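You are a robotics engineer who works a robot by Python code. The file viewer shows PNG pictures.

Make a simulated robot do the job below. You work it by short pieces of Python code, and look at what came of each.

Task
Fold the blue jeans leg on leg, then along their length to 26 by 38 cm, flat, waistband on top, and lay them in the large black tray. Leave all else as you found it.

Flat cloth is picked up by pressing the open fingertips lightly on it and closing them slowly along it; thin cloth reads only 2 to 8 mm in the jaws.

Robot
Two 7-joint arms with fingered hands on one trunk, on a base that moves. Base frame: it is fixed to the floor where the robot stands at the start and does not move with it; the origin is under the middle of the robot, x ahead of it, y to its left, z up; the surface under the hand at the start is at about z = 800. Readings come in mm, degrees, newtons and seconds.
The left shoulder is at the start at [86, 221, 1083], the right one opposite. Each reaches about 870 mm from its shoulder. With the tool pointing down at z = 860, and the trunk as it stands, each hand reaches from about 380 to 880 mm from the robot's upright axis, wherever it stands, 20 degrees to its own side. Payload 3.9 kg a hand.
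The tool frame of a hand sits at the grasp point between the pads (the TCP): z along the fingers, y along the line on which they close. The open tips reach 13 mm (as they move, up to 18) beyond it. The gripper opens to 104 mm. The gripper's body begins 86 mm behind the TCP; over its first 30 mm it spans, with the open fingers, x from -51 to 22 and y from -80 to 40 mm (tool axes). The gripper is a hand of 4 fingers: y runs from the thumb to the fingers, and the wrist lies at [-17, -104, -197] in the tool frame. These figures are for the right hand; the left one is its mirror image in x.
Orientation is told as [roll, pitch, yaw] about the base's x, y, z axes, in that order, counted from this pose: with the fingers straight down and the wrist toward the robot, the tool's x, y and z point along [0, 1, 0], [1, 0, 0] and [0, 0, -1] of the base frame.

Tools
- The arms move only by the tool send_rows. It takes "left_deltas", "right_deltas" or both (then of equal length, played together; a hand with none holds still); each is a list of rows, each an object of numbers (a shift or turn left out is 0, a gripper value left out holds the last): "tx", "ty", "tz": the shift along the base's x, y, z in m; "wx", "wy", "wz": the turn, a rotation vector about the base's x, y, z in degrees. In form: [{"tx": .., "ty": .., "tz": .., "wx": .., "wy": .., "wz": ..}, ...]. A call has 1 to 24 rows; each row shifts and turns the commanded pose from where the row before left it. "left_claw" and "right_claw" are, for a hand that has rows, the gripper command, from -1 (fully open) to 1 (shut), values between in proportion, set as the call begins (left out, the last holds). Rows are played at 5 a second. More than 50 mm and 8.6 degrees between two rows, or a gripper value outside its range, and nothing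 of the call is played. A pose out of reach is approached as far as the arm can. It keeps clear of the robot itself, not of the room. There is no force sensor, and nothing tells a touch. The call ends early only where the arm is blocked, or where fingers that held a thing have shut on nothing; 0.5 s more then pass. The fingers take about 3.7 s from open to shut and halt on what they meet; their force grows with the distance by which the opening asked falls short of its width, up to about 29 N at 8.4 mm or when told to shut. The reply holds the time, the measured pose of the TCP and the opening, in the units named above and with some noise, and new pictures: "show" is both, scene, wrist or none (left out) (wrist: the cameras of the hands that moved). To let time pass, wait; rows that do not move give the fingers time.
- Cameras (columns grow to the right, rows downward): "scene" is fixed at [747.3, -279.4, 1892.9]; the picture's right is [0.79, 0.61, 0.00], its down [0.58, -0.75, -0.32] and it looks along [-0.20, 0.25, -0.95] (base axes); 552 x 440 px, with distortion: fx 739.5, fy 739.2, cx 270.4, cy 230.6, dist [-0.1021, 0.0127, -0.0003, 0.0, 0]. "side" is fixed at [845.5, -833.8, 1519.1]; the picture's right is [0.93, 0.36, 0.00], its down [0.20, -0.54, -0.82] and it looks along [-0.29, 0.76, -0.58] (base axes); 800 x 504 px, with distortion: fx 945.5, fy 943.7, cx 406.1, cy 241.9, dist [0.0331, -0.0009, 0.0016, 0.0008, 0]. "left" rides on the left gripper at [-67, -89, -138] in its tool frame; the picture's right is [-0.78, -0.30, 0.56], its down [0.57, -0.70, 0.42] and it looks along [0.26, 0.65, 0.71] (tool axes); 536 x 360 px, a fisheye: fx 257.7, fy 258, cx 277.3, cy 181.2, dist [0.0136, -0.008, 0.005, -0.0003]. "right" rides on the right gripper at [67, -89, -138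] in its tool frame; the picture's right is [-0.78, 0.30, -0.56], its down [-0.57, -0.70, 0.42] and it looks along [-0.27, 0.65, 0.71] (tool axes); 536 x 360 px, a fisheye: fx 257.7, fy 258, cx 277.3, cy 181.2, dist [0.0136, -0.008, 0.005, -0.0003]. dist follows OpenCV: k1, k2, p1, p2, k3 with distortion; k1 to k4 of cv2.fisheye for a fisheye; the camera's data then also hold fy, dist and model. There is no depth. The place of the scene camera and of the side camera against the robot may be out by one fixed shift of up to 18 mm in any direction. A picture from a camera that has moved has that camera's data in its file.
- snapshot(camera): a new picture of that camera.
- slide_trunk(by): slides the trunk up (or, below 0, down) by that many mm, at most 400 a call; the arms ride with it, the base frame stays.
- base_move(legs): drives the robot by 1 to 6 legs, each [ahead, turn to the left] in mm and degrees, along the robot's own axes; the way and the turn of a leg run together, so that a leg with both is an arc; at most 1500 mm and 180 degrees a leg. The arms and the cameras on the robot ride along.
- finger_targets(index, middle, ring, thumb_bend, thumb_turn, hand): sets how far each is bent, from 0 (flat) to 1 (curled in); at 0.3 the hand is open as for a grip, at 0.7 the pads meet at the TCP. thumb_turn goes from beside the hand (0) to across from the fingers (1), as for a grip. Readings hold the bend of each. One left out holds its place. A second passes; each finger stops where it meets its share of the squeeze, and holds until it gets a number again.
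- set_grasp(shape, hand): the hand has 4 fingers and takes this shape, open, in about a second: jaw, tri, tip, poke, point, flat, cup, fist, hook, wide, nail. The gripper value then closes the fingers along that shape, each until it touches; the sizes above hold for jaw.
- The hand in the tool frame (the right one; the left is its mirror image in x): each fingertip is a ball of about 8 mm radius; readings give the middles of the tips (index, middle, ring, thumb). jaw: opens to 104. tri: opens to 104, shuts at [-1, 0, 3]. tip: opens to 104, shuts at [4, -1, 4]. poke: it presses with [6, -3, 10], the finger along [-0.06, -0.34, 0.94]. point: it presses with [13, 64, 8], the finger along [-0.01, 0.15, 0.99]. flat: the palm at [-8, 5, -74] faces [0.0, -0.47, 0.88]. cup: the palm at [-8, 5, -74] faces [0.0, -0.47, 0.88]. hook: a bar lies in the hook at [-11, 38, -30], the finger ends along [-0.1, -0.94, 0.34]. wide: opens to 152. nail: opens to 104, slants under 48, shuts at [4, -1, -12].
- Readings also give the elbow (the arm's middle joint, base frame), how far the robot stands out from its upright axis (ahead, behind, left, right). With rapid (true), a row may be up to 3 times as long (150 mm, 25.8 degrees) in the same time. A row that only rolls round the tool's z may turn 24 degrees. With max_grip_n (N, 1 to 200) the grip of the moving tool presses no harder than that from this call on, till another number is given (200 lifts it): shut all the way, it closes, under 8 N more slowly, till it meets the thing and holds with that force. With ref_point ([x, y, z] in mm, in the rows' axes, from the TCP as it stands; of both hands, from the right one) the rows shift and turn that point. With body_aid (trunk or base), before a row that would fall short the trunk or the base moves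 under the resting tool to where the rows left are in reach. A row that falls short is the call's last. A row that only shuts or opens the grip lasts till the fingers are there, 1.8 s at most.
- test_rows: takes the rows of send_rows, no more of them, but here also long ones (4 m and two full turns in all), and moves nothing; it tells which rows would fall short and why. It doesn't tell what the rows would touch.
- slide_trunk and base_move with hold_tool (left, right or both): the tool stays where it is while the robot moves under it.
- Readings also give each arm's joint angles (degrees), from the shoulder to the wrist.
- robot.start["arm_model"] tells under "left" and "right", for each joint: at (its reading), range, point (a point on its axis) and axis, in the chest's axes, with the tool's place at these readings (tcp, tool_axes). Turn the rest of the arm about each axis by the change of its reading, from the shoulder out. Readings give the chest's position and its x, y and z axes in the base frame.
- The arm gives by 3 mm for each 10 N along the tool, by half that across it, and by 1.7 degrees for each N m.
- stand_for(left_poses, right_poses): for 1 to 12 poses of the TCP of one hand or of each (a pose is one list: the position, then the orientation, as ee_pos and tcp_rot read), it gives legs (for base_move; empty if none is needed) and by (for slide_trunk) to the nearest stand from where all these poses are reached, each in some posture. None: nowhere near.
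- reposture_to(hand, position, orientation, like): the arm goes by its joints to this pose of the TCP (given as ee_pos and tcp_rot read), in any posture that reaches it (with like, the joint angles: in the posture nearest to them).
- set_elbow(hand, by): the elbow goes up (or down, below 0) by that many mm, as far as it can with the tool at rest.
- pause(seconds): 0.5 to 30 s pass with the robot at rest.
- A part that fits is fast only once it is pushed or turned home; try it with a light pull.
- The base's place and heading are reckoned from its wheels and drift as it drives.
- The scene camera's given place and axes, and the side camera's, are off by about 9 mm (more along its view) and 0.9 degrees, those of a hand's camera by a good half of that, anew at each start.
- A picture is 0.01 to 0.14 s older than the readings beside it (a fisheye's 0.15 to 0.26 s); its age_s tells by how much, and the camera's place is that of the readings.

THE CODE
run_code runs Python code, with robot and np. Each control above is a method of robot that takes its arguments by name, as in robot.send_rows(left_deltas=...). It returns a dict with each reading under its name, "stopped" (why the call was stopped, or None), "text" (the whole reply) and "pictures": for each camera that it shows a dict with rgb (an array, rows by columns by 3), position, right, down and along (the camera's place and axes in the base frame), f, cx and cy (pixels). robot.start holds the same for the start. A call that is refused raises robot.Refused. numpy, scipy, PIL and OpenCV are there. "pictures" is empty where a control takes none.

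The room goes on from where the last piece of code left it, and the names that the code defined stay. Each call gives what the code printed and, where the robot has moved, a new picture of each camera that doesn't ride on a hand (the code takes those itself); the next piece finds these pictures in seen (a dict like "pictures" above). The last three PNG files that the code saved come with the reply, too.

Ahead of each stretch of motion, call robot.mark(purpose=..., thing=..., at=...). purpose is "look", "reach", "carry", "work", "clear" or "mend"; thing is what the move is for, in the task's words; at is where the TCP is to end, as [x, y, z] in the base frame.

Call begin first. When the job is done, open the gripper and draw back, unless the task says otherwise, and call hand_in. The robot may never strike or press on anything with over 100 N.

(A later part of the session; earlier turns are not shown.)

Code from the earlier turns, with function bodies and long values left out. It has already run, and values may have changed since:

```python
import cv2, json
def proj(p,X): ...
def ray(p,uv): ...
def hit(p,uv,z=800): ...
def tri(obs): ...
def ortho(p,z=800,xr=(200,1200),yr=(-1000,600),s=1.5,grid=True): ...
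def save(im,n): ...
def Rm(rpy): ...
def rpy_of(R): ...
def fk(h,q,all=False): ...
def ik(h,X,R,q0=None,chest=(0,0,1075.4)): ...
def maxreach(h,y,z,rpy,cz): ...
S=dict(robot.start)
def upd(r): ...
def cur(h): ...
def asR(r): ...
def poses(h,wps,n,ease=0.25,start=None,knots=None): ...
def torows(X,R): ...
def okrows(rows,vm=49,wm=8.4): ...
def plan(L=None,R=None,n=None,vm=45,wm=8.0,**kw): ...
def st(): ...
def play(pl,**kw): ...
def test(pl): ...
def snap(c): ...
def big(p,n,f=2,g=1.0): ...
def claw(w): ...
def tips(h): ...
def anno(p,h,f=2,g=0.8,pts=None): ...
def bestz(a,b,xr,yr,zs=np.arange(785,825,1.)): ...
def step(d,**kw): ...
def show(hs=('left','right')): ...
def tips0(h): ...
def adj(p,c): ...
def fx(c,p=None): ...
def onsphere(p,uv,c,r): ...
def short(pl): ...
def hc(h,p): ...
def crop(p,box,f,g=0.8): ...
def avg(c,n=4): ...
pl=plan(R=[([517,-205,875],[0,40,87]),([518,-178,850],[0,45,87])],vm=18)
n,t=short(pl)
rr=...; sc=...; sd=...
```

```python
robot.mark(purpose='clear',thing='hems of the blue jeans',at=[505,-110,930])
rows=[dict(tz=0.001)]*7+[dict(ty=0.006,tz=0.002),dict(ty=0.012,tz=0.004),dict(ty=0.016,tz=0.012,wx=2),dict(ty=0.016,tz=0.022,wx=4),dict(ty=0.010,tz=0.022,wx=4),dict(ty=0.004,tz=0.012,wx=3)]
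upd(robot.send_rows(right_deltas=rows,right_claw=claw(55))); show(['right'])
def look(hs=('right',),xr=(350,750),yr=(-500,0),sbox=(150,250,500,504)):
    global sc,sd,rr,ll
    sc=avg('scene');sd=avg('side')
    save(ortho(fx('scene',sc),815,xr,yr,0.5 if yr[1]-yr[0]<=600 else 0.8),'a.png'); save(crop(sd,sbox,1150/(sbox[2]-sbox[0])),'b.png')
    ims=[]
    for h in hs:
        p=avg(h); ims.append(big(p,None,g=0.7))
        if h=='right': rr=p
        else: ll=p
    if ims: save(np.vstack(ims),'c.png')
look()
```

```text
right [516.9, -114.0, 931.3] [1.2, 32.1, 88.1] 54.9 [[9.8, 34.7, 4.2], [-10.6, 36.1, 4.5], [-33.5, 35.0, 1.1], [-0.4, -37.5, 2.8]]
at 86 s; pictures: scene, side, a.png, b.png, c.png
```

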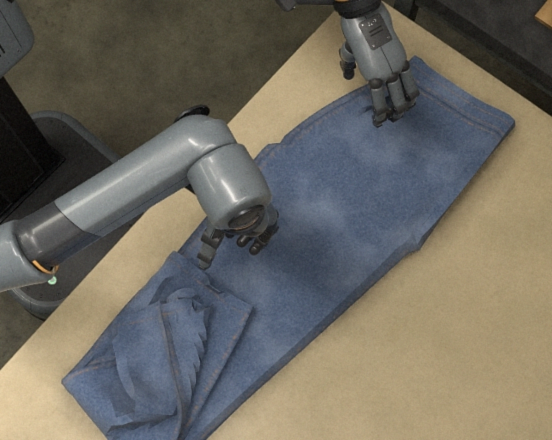

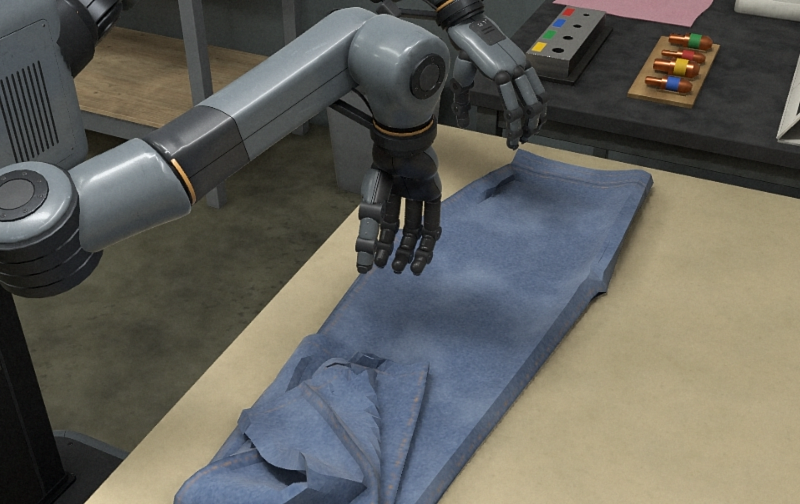

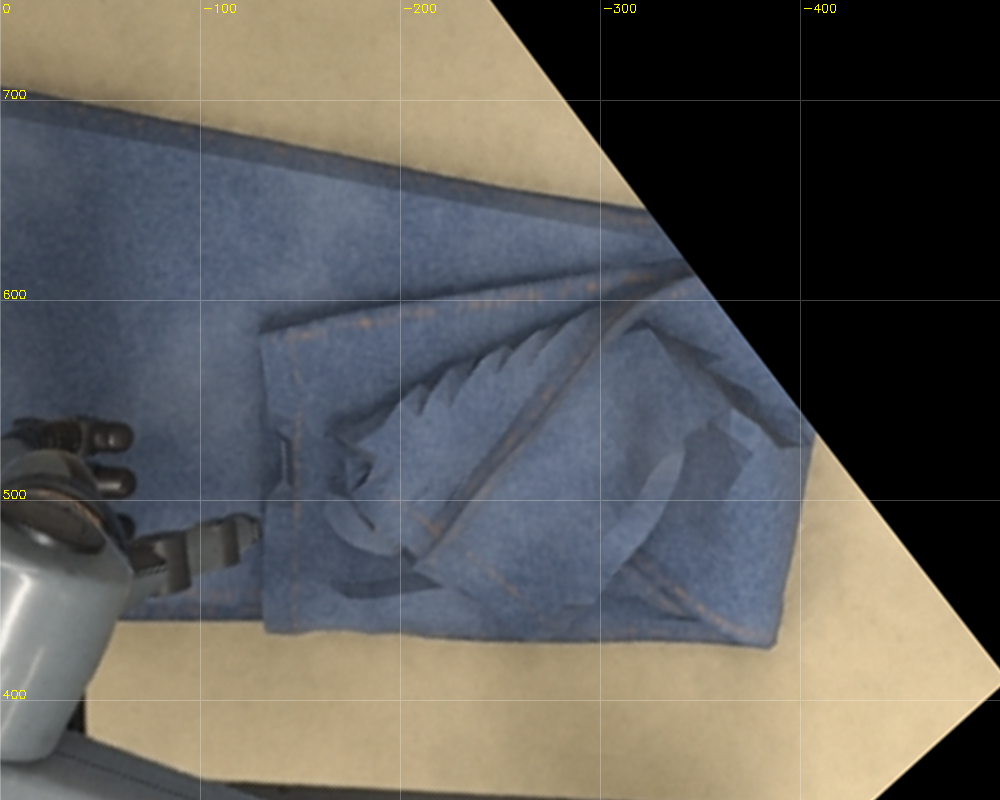

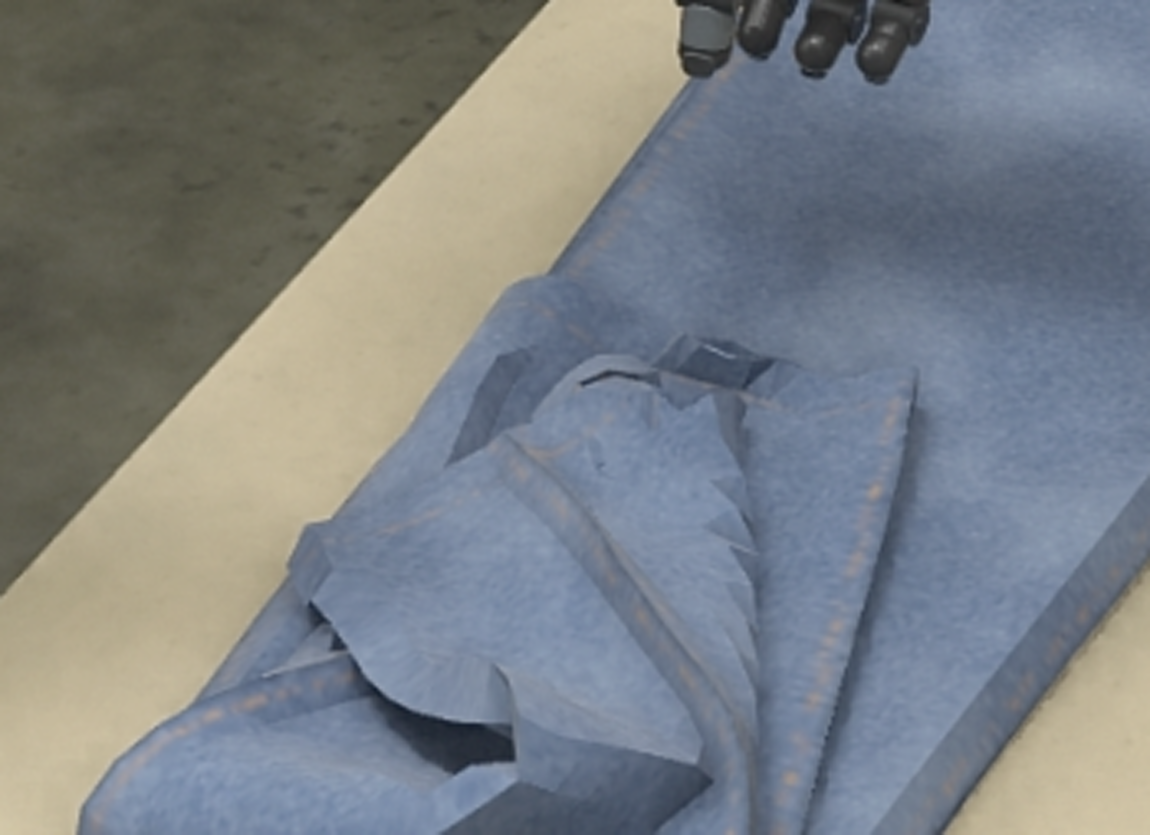

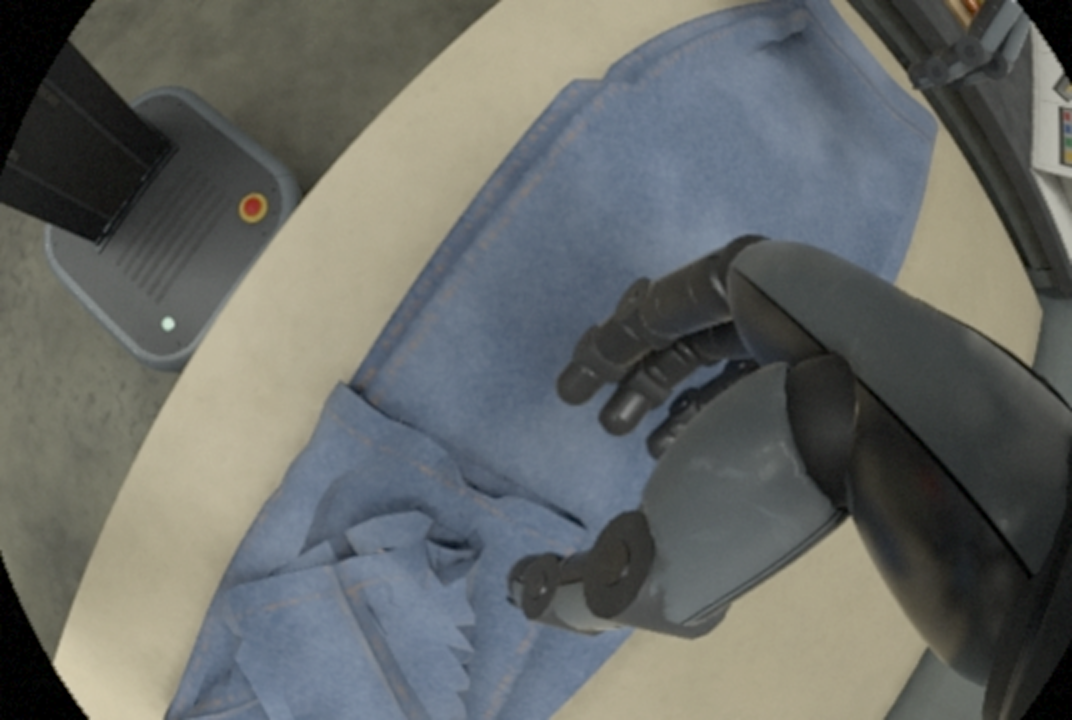

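```python
scx=fx('scene',sc); sdx=fx('side',sd); rrx=hc('right',rr)
def sb(u,v,sbox=(150,250,500,504)):
    f=1150/(sbox[2]-sbox[0]); return (sbox[0]+(u+.5)/f-.5,sbox[1]+(v+.5)/f-.5)
def so(u,v,xr=(350,750),yr=(-500,0),s=0.5): return tuple(proj(scx,[xr[1]-v*s,yr[1]-u*s,815]))
for n,a,b,c in [('I hem end',(415,566),(505,437),(165.5,282)),('inner hem far corner',(260,333),(916,370),None),('inner hem near corner',(266,632),(528,277),(171,191)),('fin corner',(545,615),(305,525),(114,295)),('knee near',(775,647),(80,812),None),('crease pt',(650,330),(712,778),None)]:
    o=[(scx,so(*a)),(sdx,sb(*b))]
    print(n,tri(o)[0], (tri(o+[(rrx,c)]),tri([o[0],(rrx,c)])[0],tri([o[1],(rrx,c)])[0]) if c else '')
save(crop(rr,(80,170,320,360),5,0.7),'c.png')
```

```text
I hem end [ 471.2 -208.   826.2] ((array([ 472.9, -216. ,  838.3]), [6.649133399511134, 5.422474676699629, 8.165727515370536]), array([ 471.6, -213.5,  853.1]), array([ 473.5, -220.6,  838.2]))
inner hem far corner [ 585.8 -132.2  830.3] 
inner hem near corner [ 440.3 -133.5  825.1] ((array([ 435.6, -135.3,  824.6]), [1.439972587889678, 8.380948371738931, 9.761929310601486]), array([ 430.4, -136.8,  817.1]), array([ 435.2, -136. ,  825.1]))
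fin corner [ 443.8 -274.5  836.9] ((array([ 435.9, -272.1,  829.9]), [10.270328952864588, 2.1344433328601706, 9.696788331577787]), array([ 434.5, -275.4,  820. ]), array([ 430.6, -270.8,  831.1]))
knee near [ 429.2 -386.7  824.6] 
crease pt [ 592.4 -323.2  842.3]
at 86 s; pictures: c.png
```

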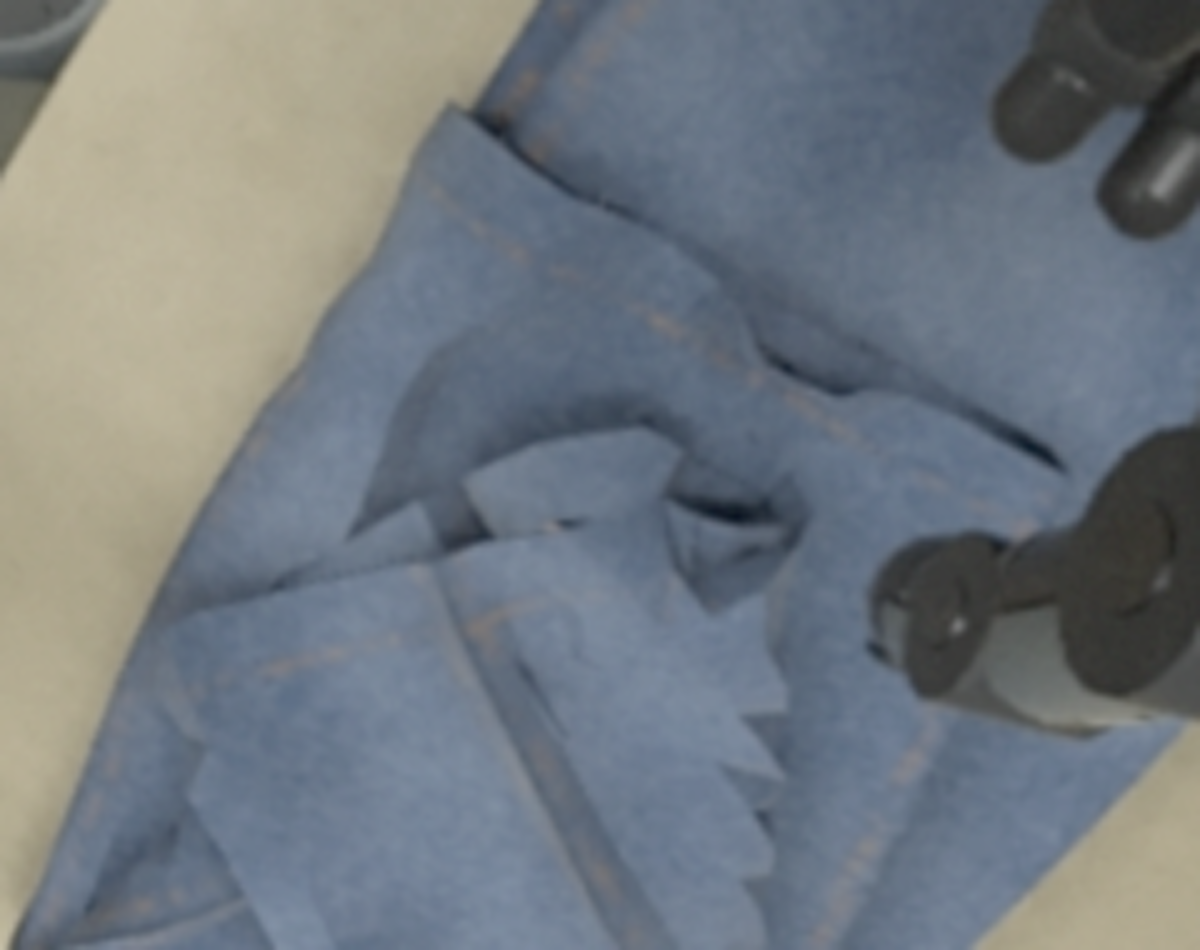

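```python
def annot(p,box,f,pts,g=0.6):
    im=crop(p,box,f,g).copy()
    for X in pts:
        u=(proj(p,X)+.5-np.array(box[:2]))*f; cv2.circle(im,tuple(int(v) for v in u),3,(255,0,0),-1)
    return im
T=np.vstack([tips('left'),tips('right')])
save(np.vstack([np.hstack([annot(scx,(185,200,305,290),5,T),annot(scx,(325,50,445,140),5,T)]),np.hstack([annot(sdx,(340,200,460,290),5,T),annot(sdx,(440,70,560,160),5,T)])]),'a.png')
print(proj(scx,T),proj(sdx,T))
```

```text
[[379.3 118.7]
 [392.  111.3]
 [404.1 102.6]
 [349.6  71. ]
 [226.8 236.7]
 [238.5 245.3]
 [251.6 254.3]
 [202.  266.8]] [[512.7 141.3]
 [523.3 135.1]
 [532.9 126.6]
 [463.5 120.1]
 [378.  264.1]
 [395.3 269.3]
 [414.9 271.9]
 [361.8 267.9]]
at 86 s; pictures: a.png
```

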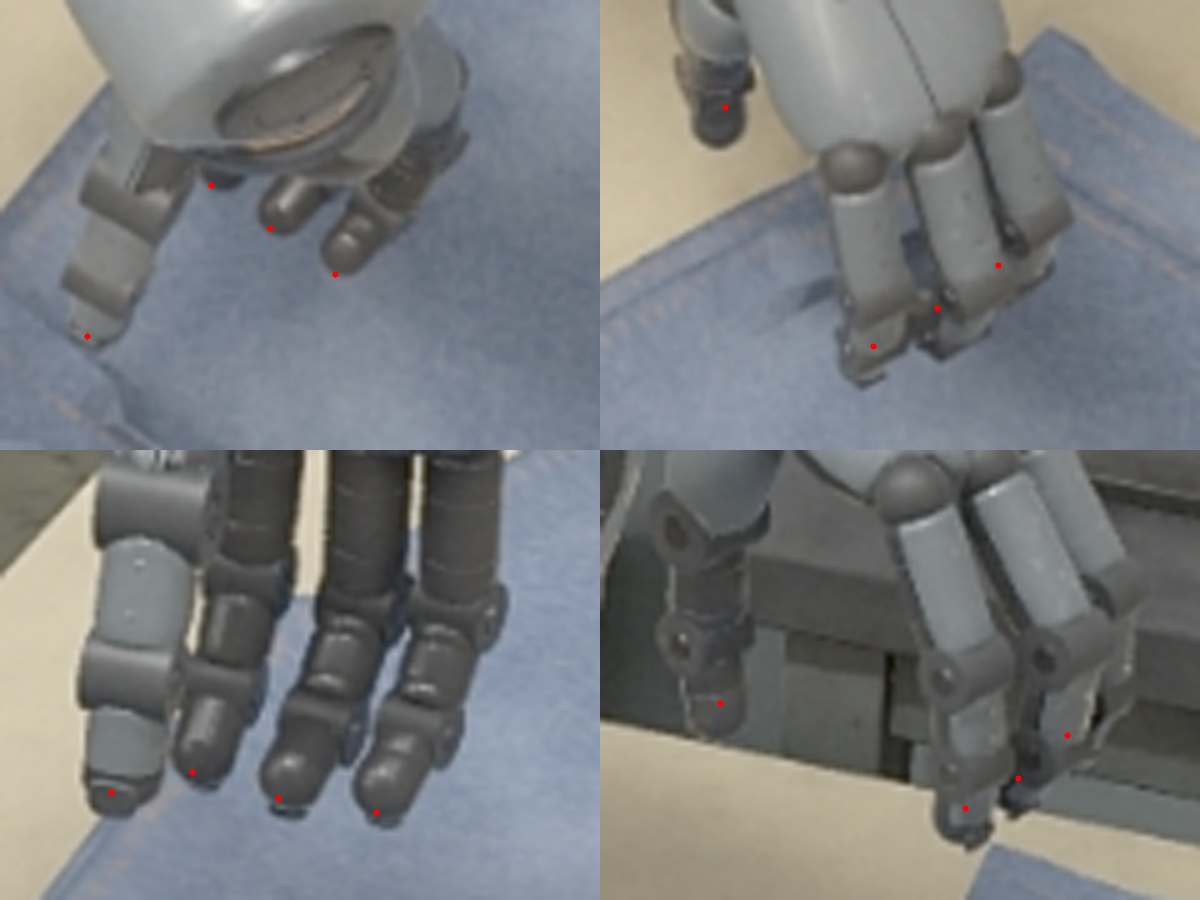

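```python
robot.mark(purpose='mend',thing='twisted hem of the outer leg',at=[490,-228,836])
pl=plan(R=[([497,-205,900],[0,8,60]),([490,-228,852],[0,0,52])],vm=30)
n,t=short(pl); print(n,t)
if 'fall short' not in str(t):
    play(pl,right_claw=claw(32)); show(['right']); print(tips('right'))
    look(); rrx=hc('right',rr); save(crop(rr,(150,140,390,340),5,0.7),'c.png')
```

```text
9 ['every row is in reach']
right [490.7, -228.8, 851.7] [0.1, 0.2, 51.7] 32.3 [[8.9, 23.9, 3.9], [-10.9, 23.2, 3.3], [-32.1, 23.8, 0.3], [0.2, -24.0, 3.1]]
[[ 498.5 -204.5  847.7]
 [ 513.6 -217.4  848.3]
 [ 530.6 -230.   851.3]
 [ 475.7 -247.5  848.7]]
at 88 s; pictures: scene, side, a.png, b.png, c.png
```

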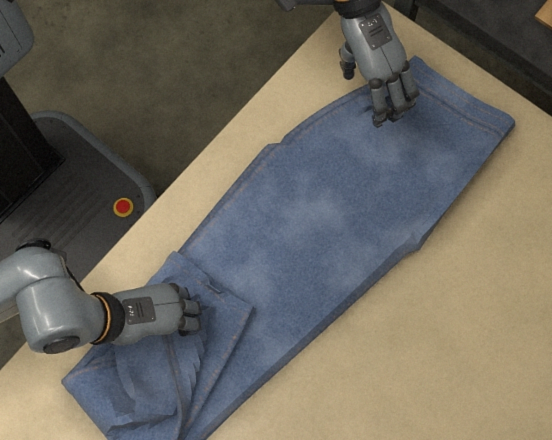

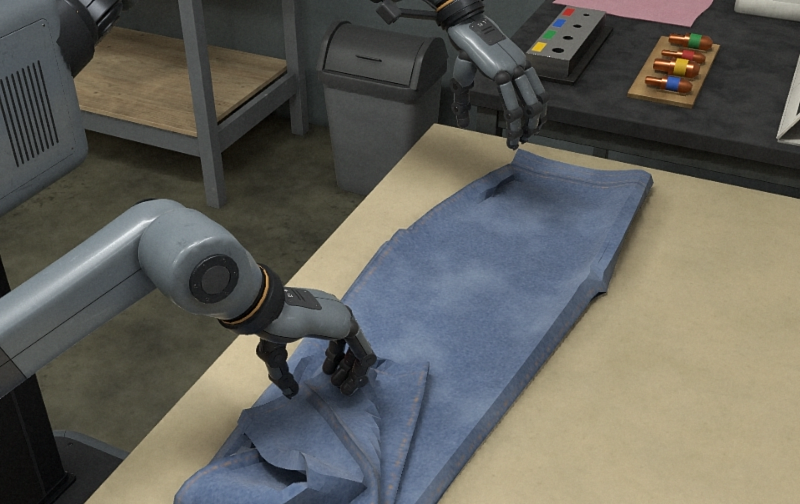

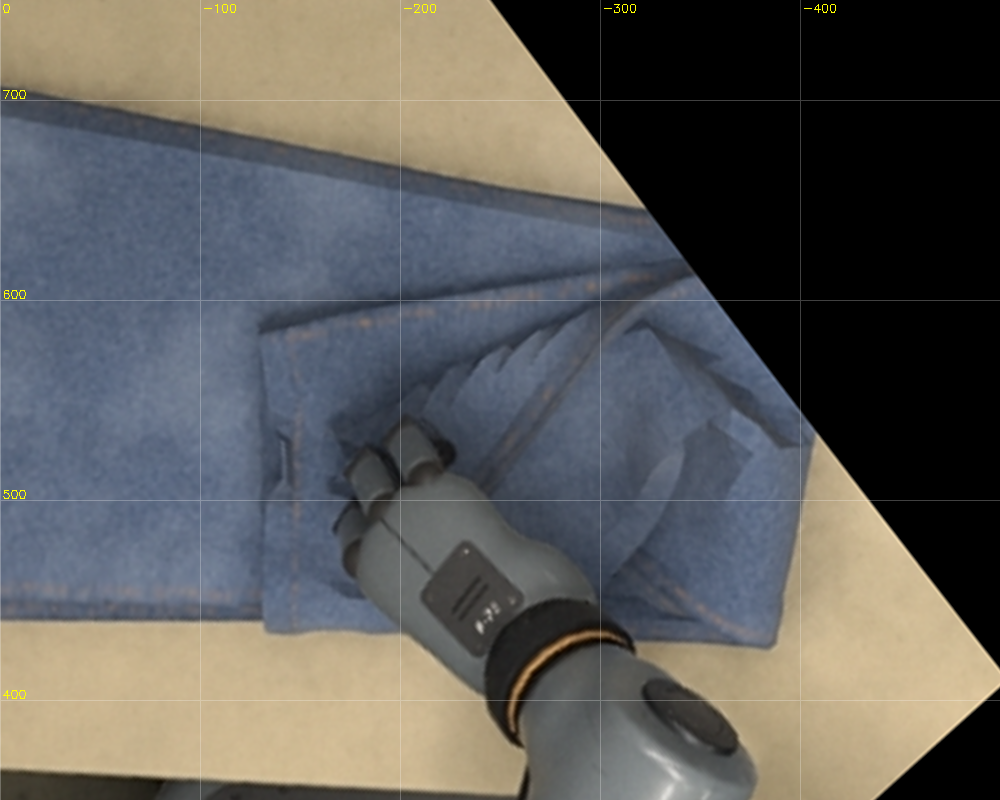

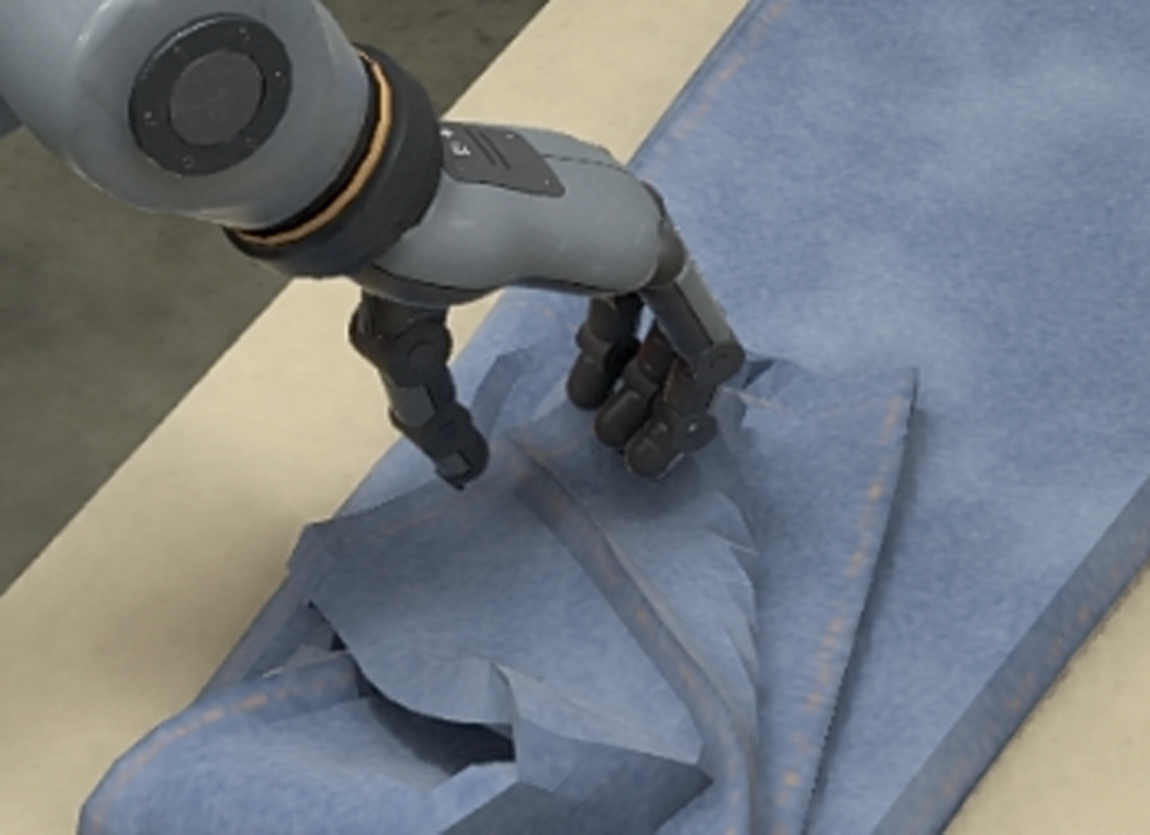

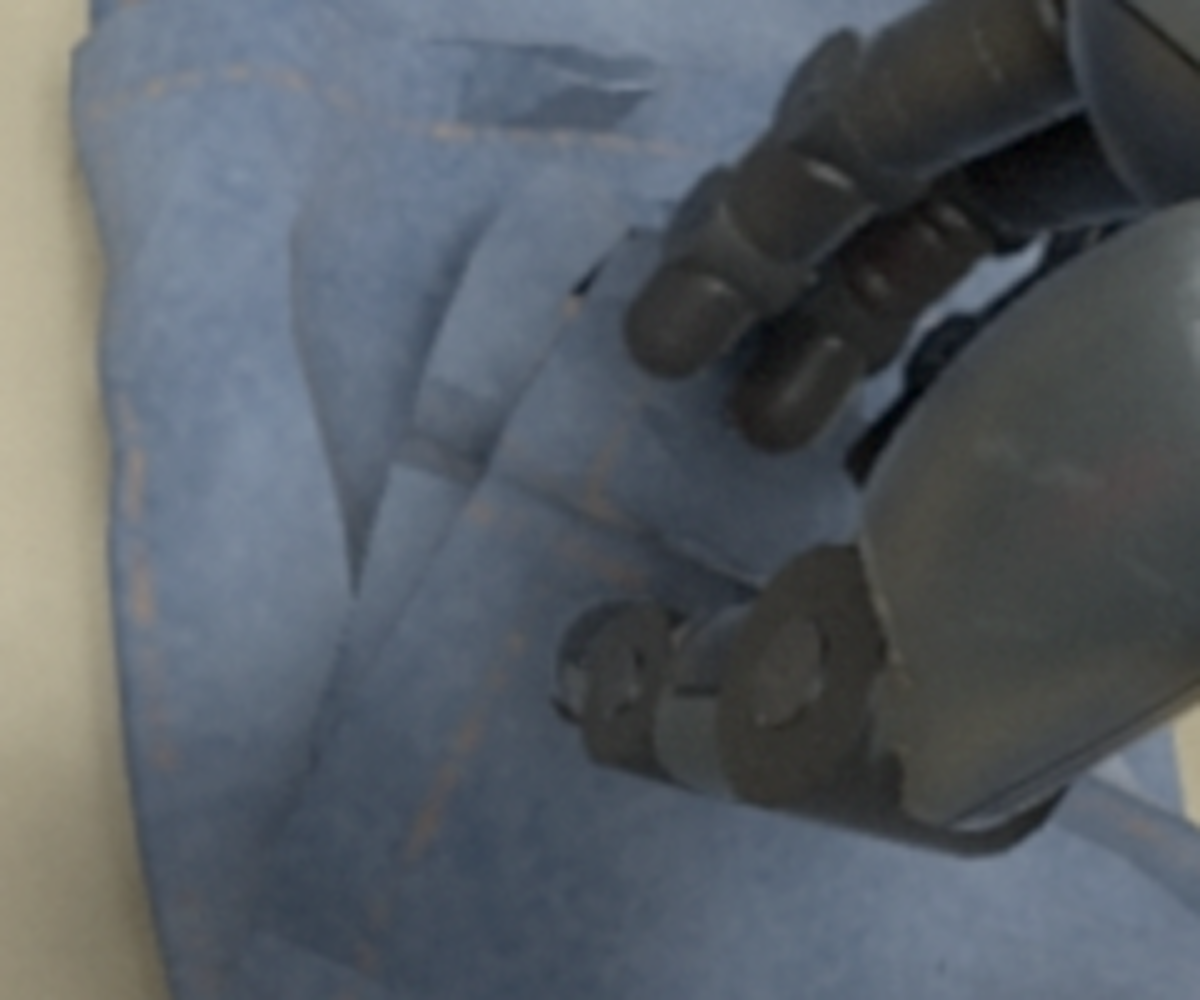

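```python
print(tri([(rrx,(247.2,233.2)),(sdx,sb(505,437))]), tri([(rrx,(247.2,233.2)),(scx,so(415,566))]))
upd(robot.send_rows(right_deltas=[dict(tz=-0.008,tx=-0.001,ty=0.001),dict(tz=-0.007,tx=-0.001,ty=0.001),dict(tz=-0.004)])); show(['right'])
p1=avg('right',2)
upd(robot.send_rows(right_deltas=[dict(tx=0)]*8,right_claw=1)); show(['right']); print(S['stopped'])
look(); save(np.hstack([crop(p1,(190,160,360,330),4,0.7),crop(rr,(190,160,360,330),4,0.7)]),'c.png')
```

```text
(array([ 473.6, -215.5,  829.7]), [3.9190284257958017, 3.919028425795902]) (array([ 471.2, -213.5,  828. ]), [5.022225237343886, 5.02222523734387])
right [488.4, -226.5, 832.9] [0.1, 0.3, 51.8] 32.3 [[8.9, 23.9, 3.9], [-10.9, 23.2, 3.3], [-32.1, 23.8, 0.3], [0.2, -24.0, 3.1]]
right [488.4, -226.4, 833.1] [0.1, 0.3, 51.8] 0.0 [[5.6, -5.9, 1.2], [-10.2, 5.1, 7.0], [-29.1, 0.0, 1.1], [-4.4, -5.9, 1.9]]
None
at 92 s; pictures: scene, side, a.png, b.png, c.png
```

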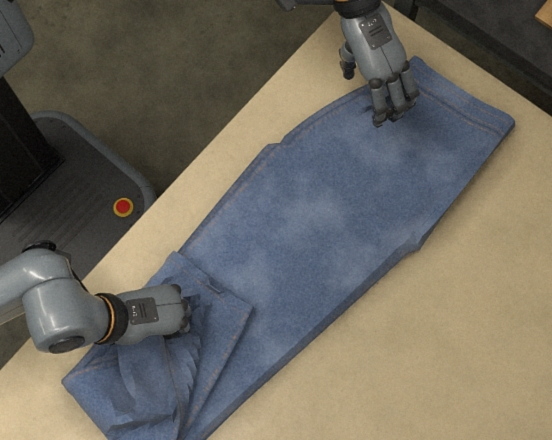

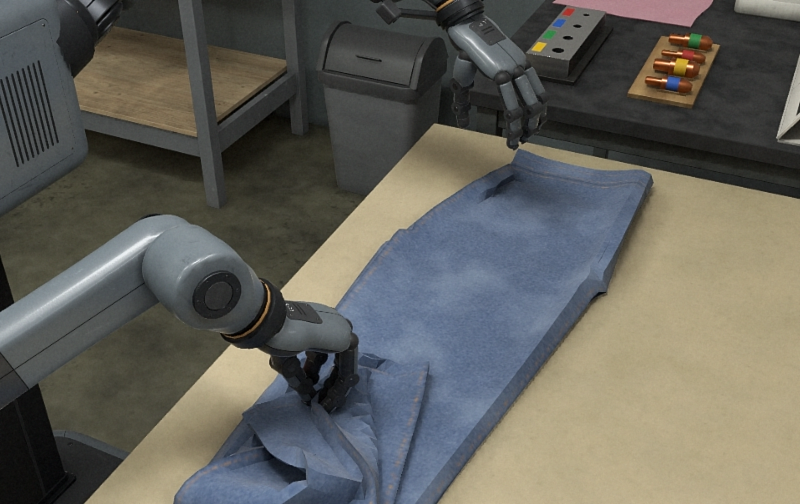

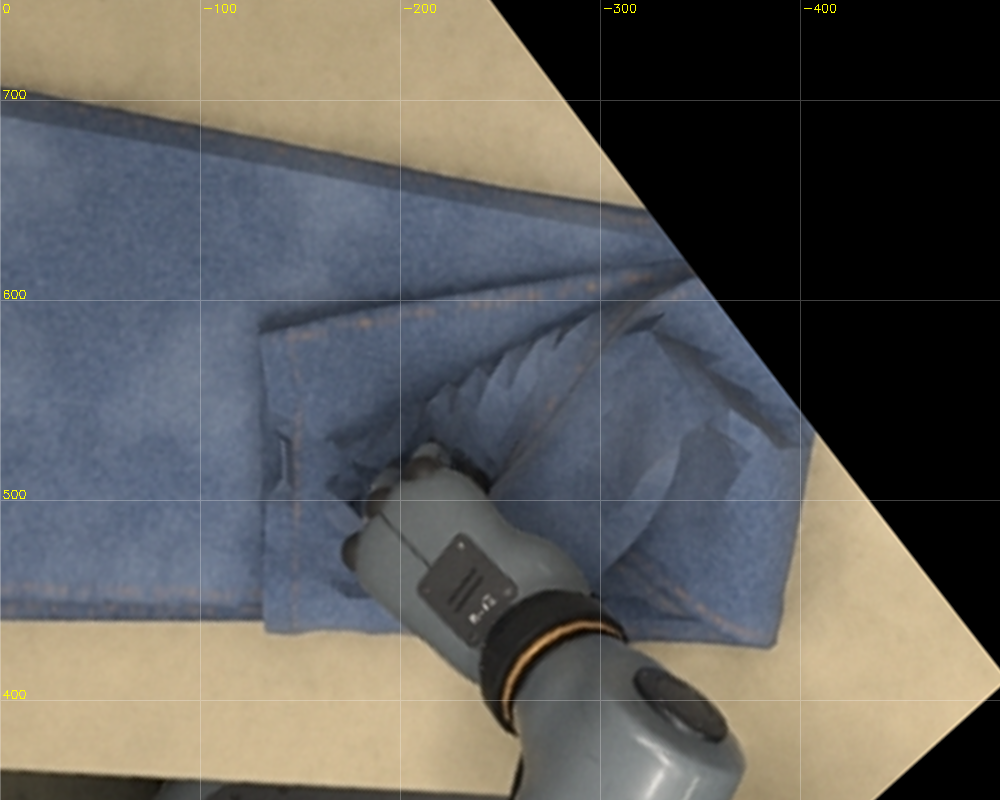

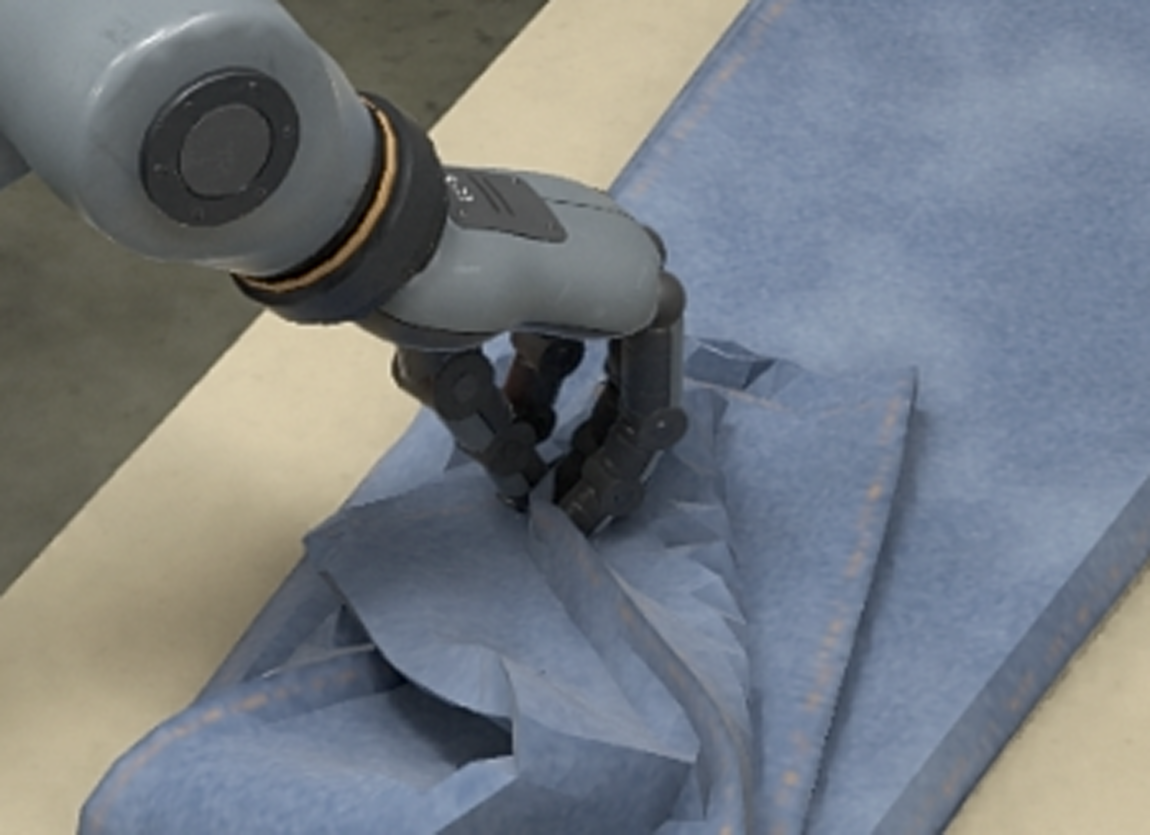

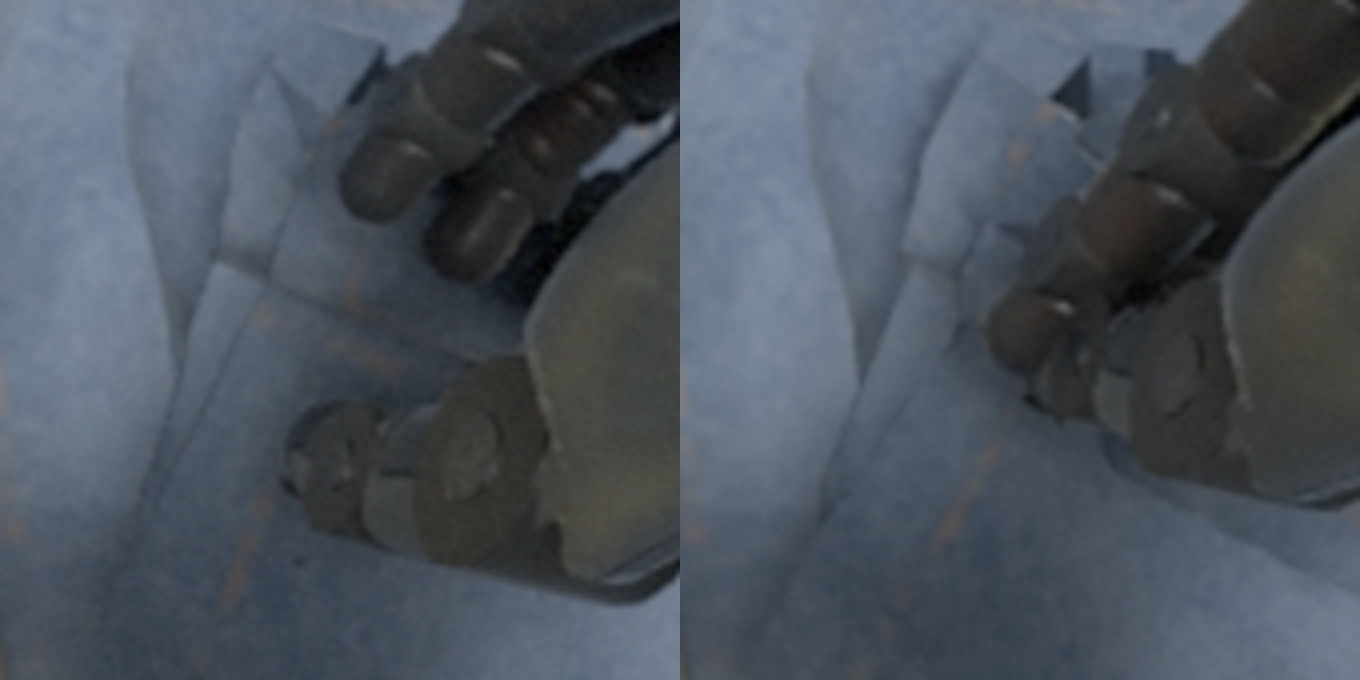

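```python
pl=plan(R=[([497,-220,865],[0,0,48]),([535,-195,890],[0,4,32])],vm=18)
play(pl); show(['right']); look()
```

```text
right [534.8, -194.7, 889.6] [-0.1, 3.6, 32.1] 0.0 [[5.6, -5.9, 1.2], [-10.9, 6.3, 5.9], [-29.1, 0.0, 1.1], [-4.0, -6.1, 2.3]]
at 95 s; pictures: scene, side, a.png, b.png, c.png
```

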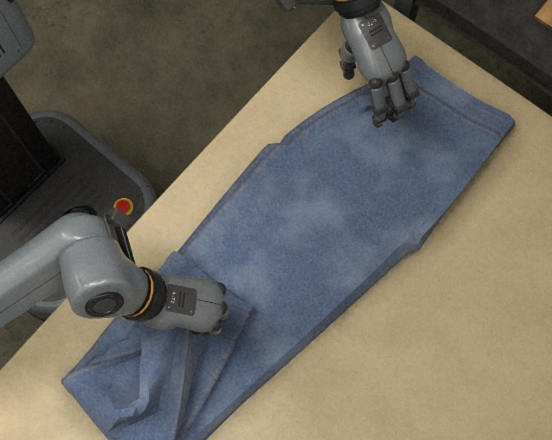

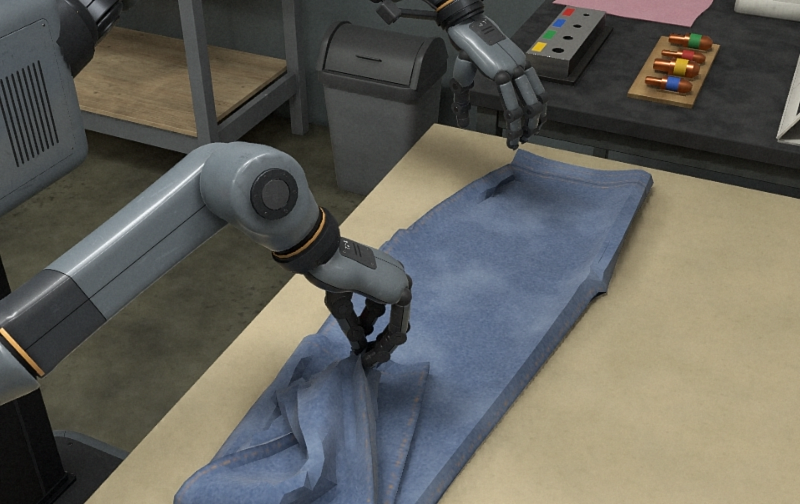

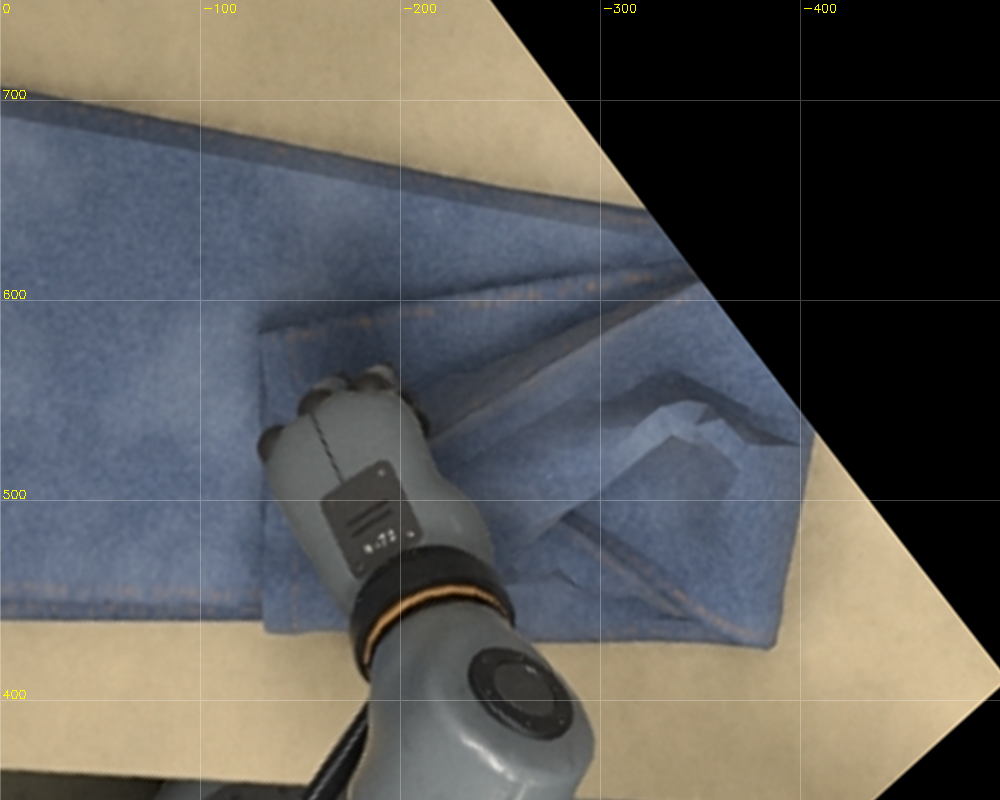

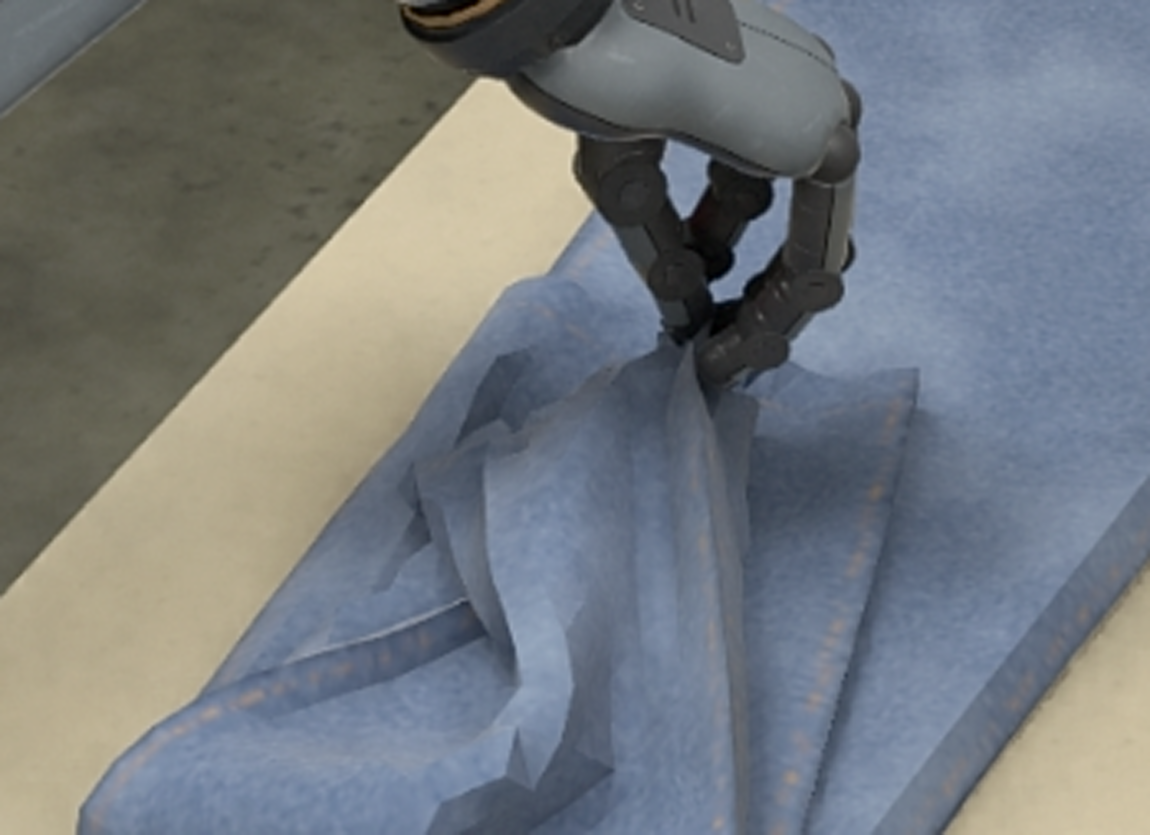

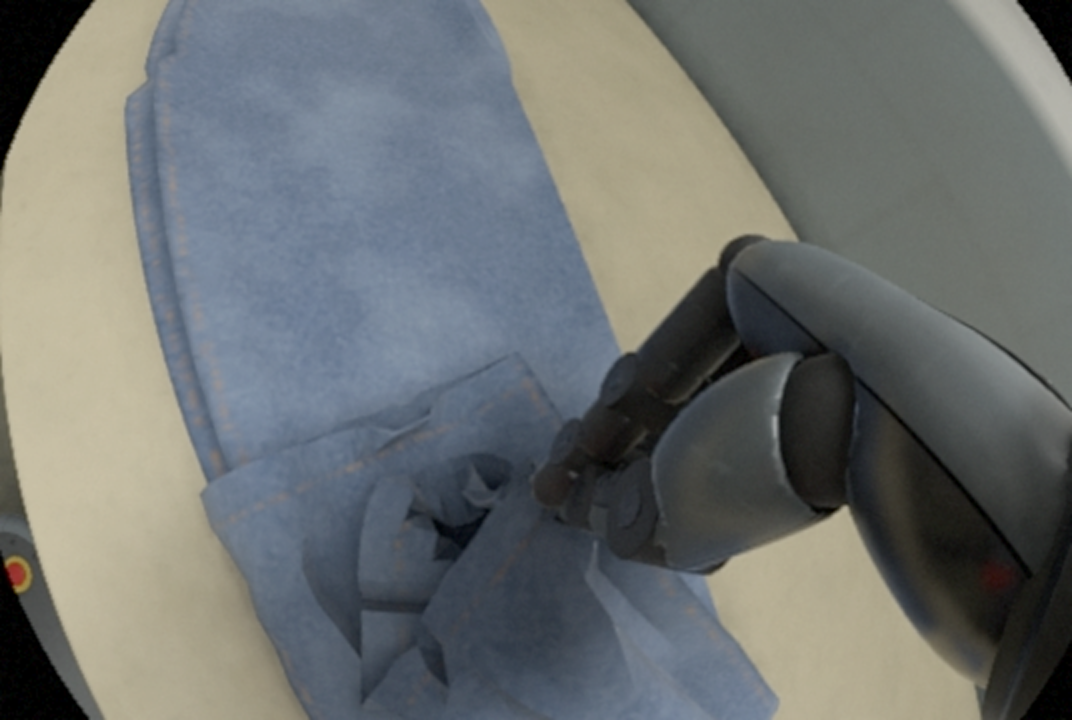

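```python
pl=plan(R=[([578,-175,880],[0,14,18]),([606,-165,850],[0,24,8])],vm=18)
play(pl); show(['right']); look()
```

```text
right [606.0, -165.5, 850.0] [0.2, 24.2, 7.8] 0.0 [[5.6, -5.9, 1.2], [-10.9, 4.3, 6.3], [-29.1, 0.0, 1.1], [-4.8, -4.6, 0.8]]
at 97 s; pictures: scene, side, a.png, b.png, c.png
```

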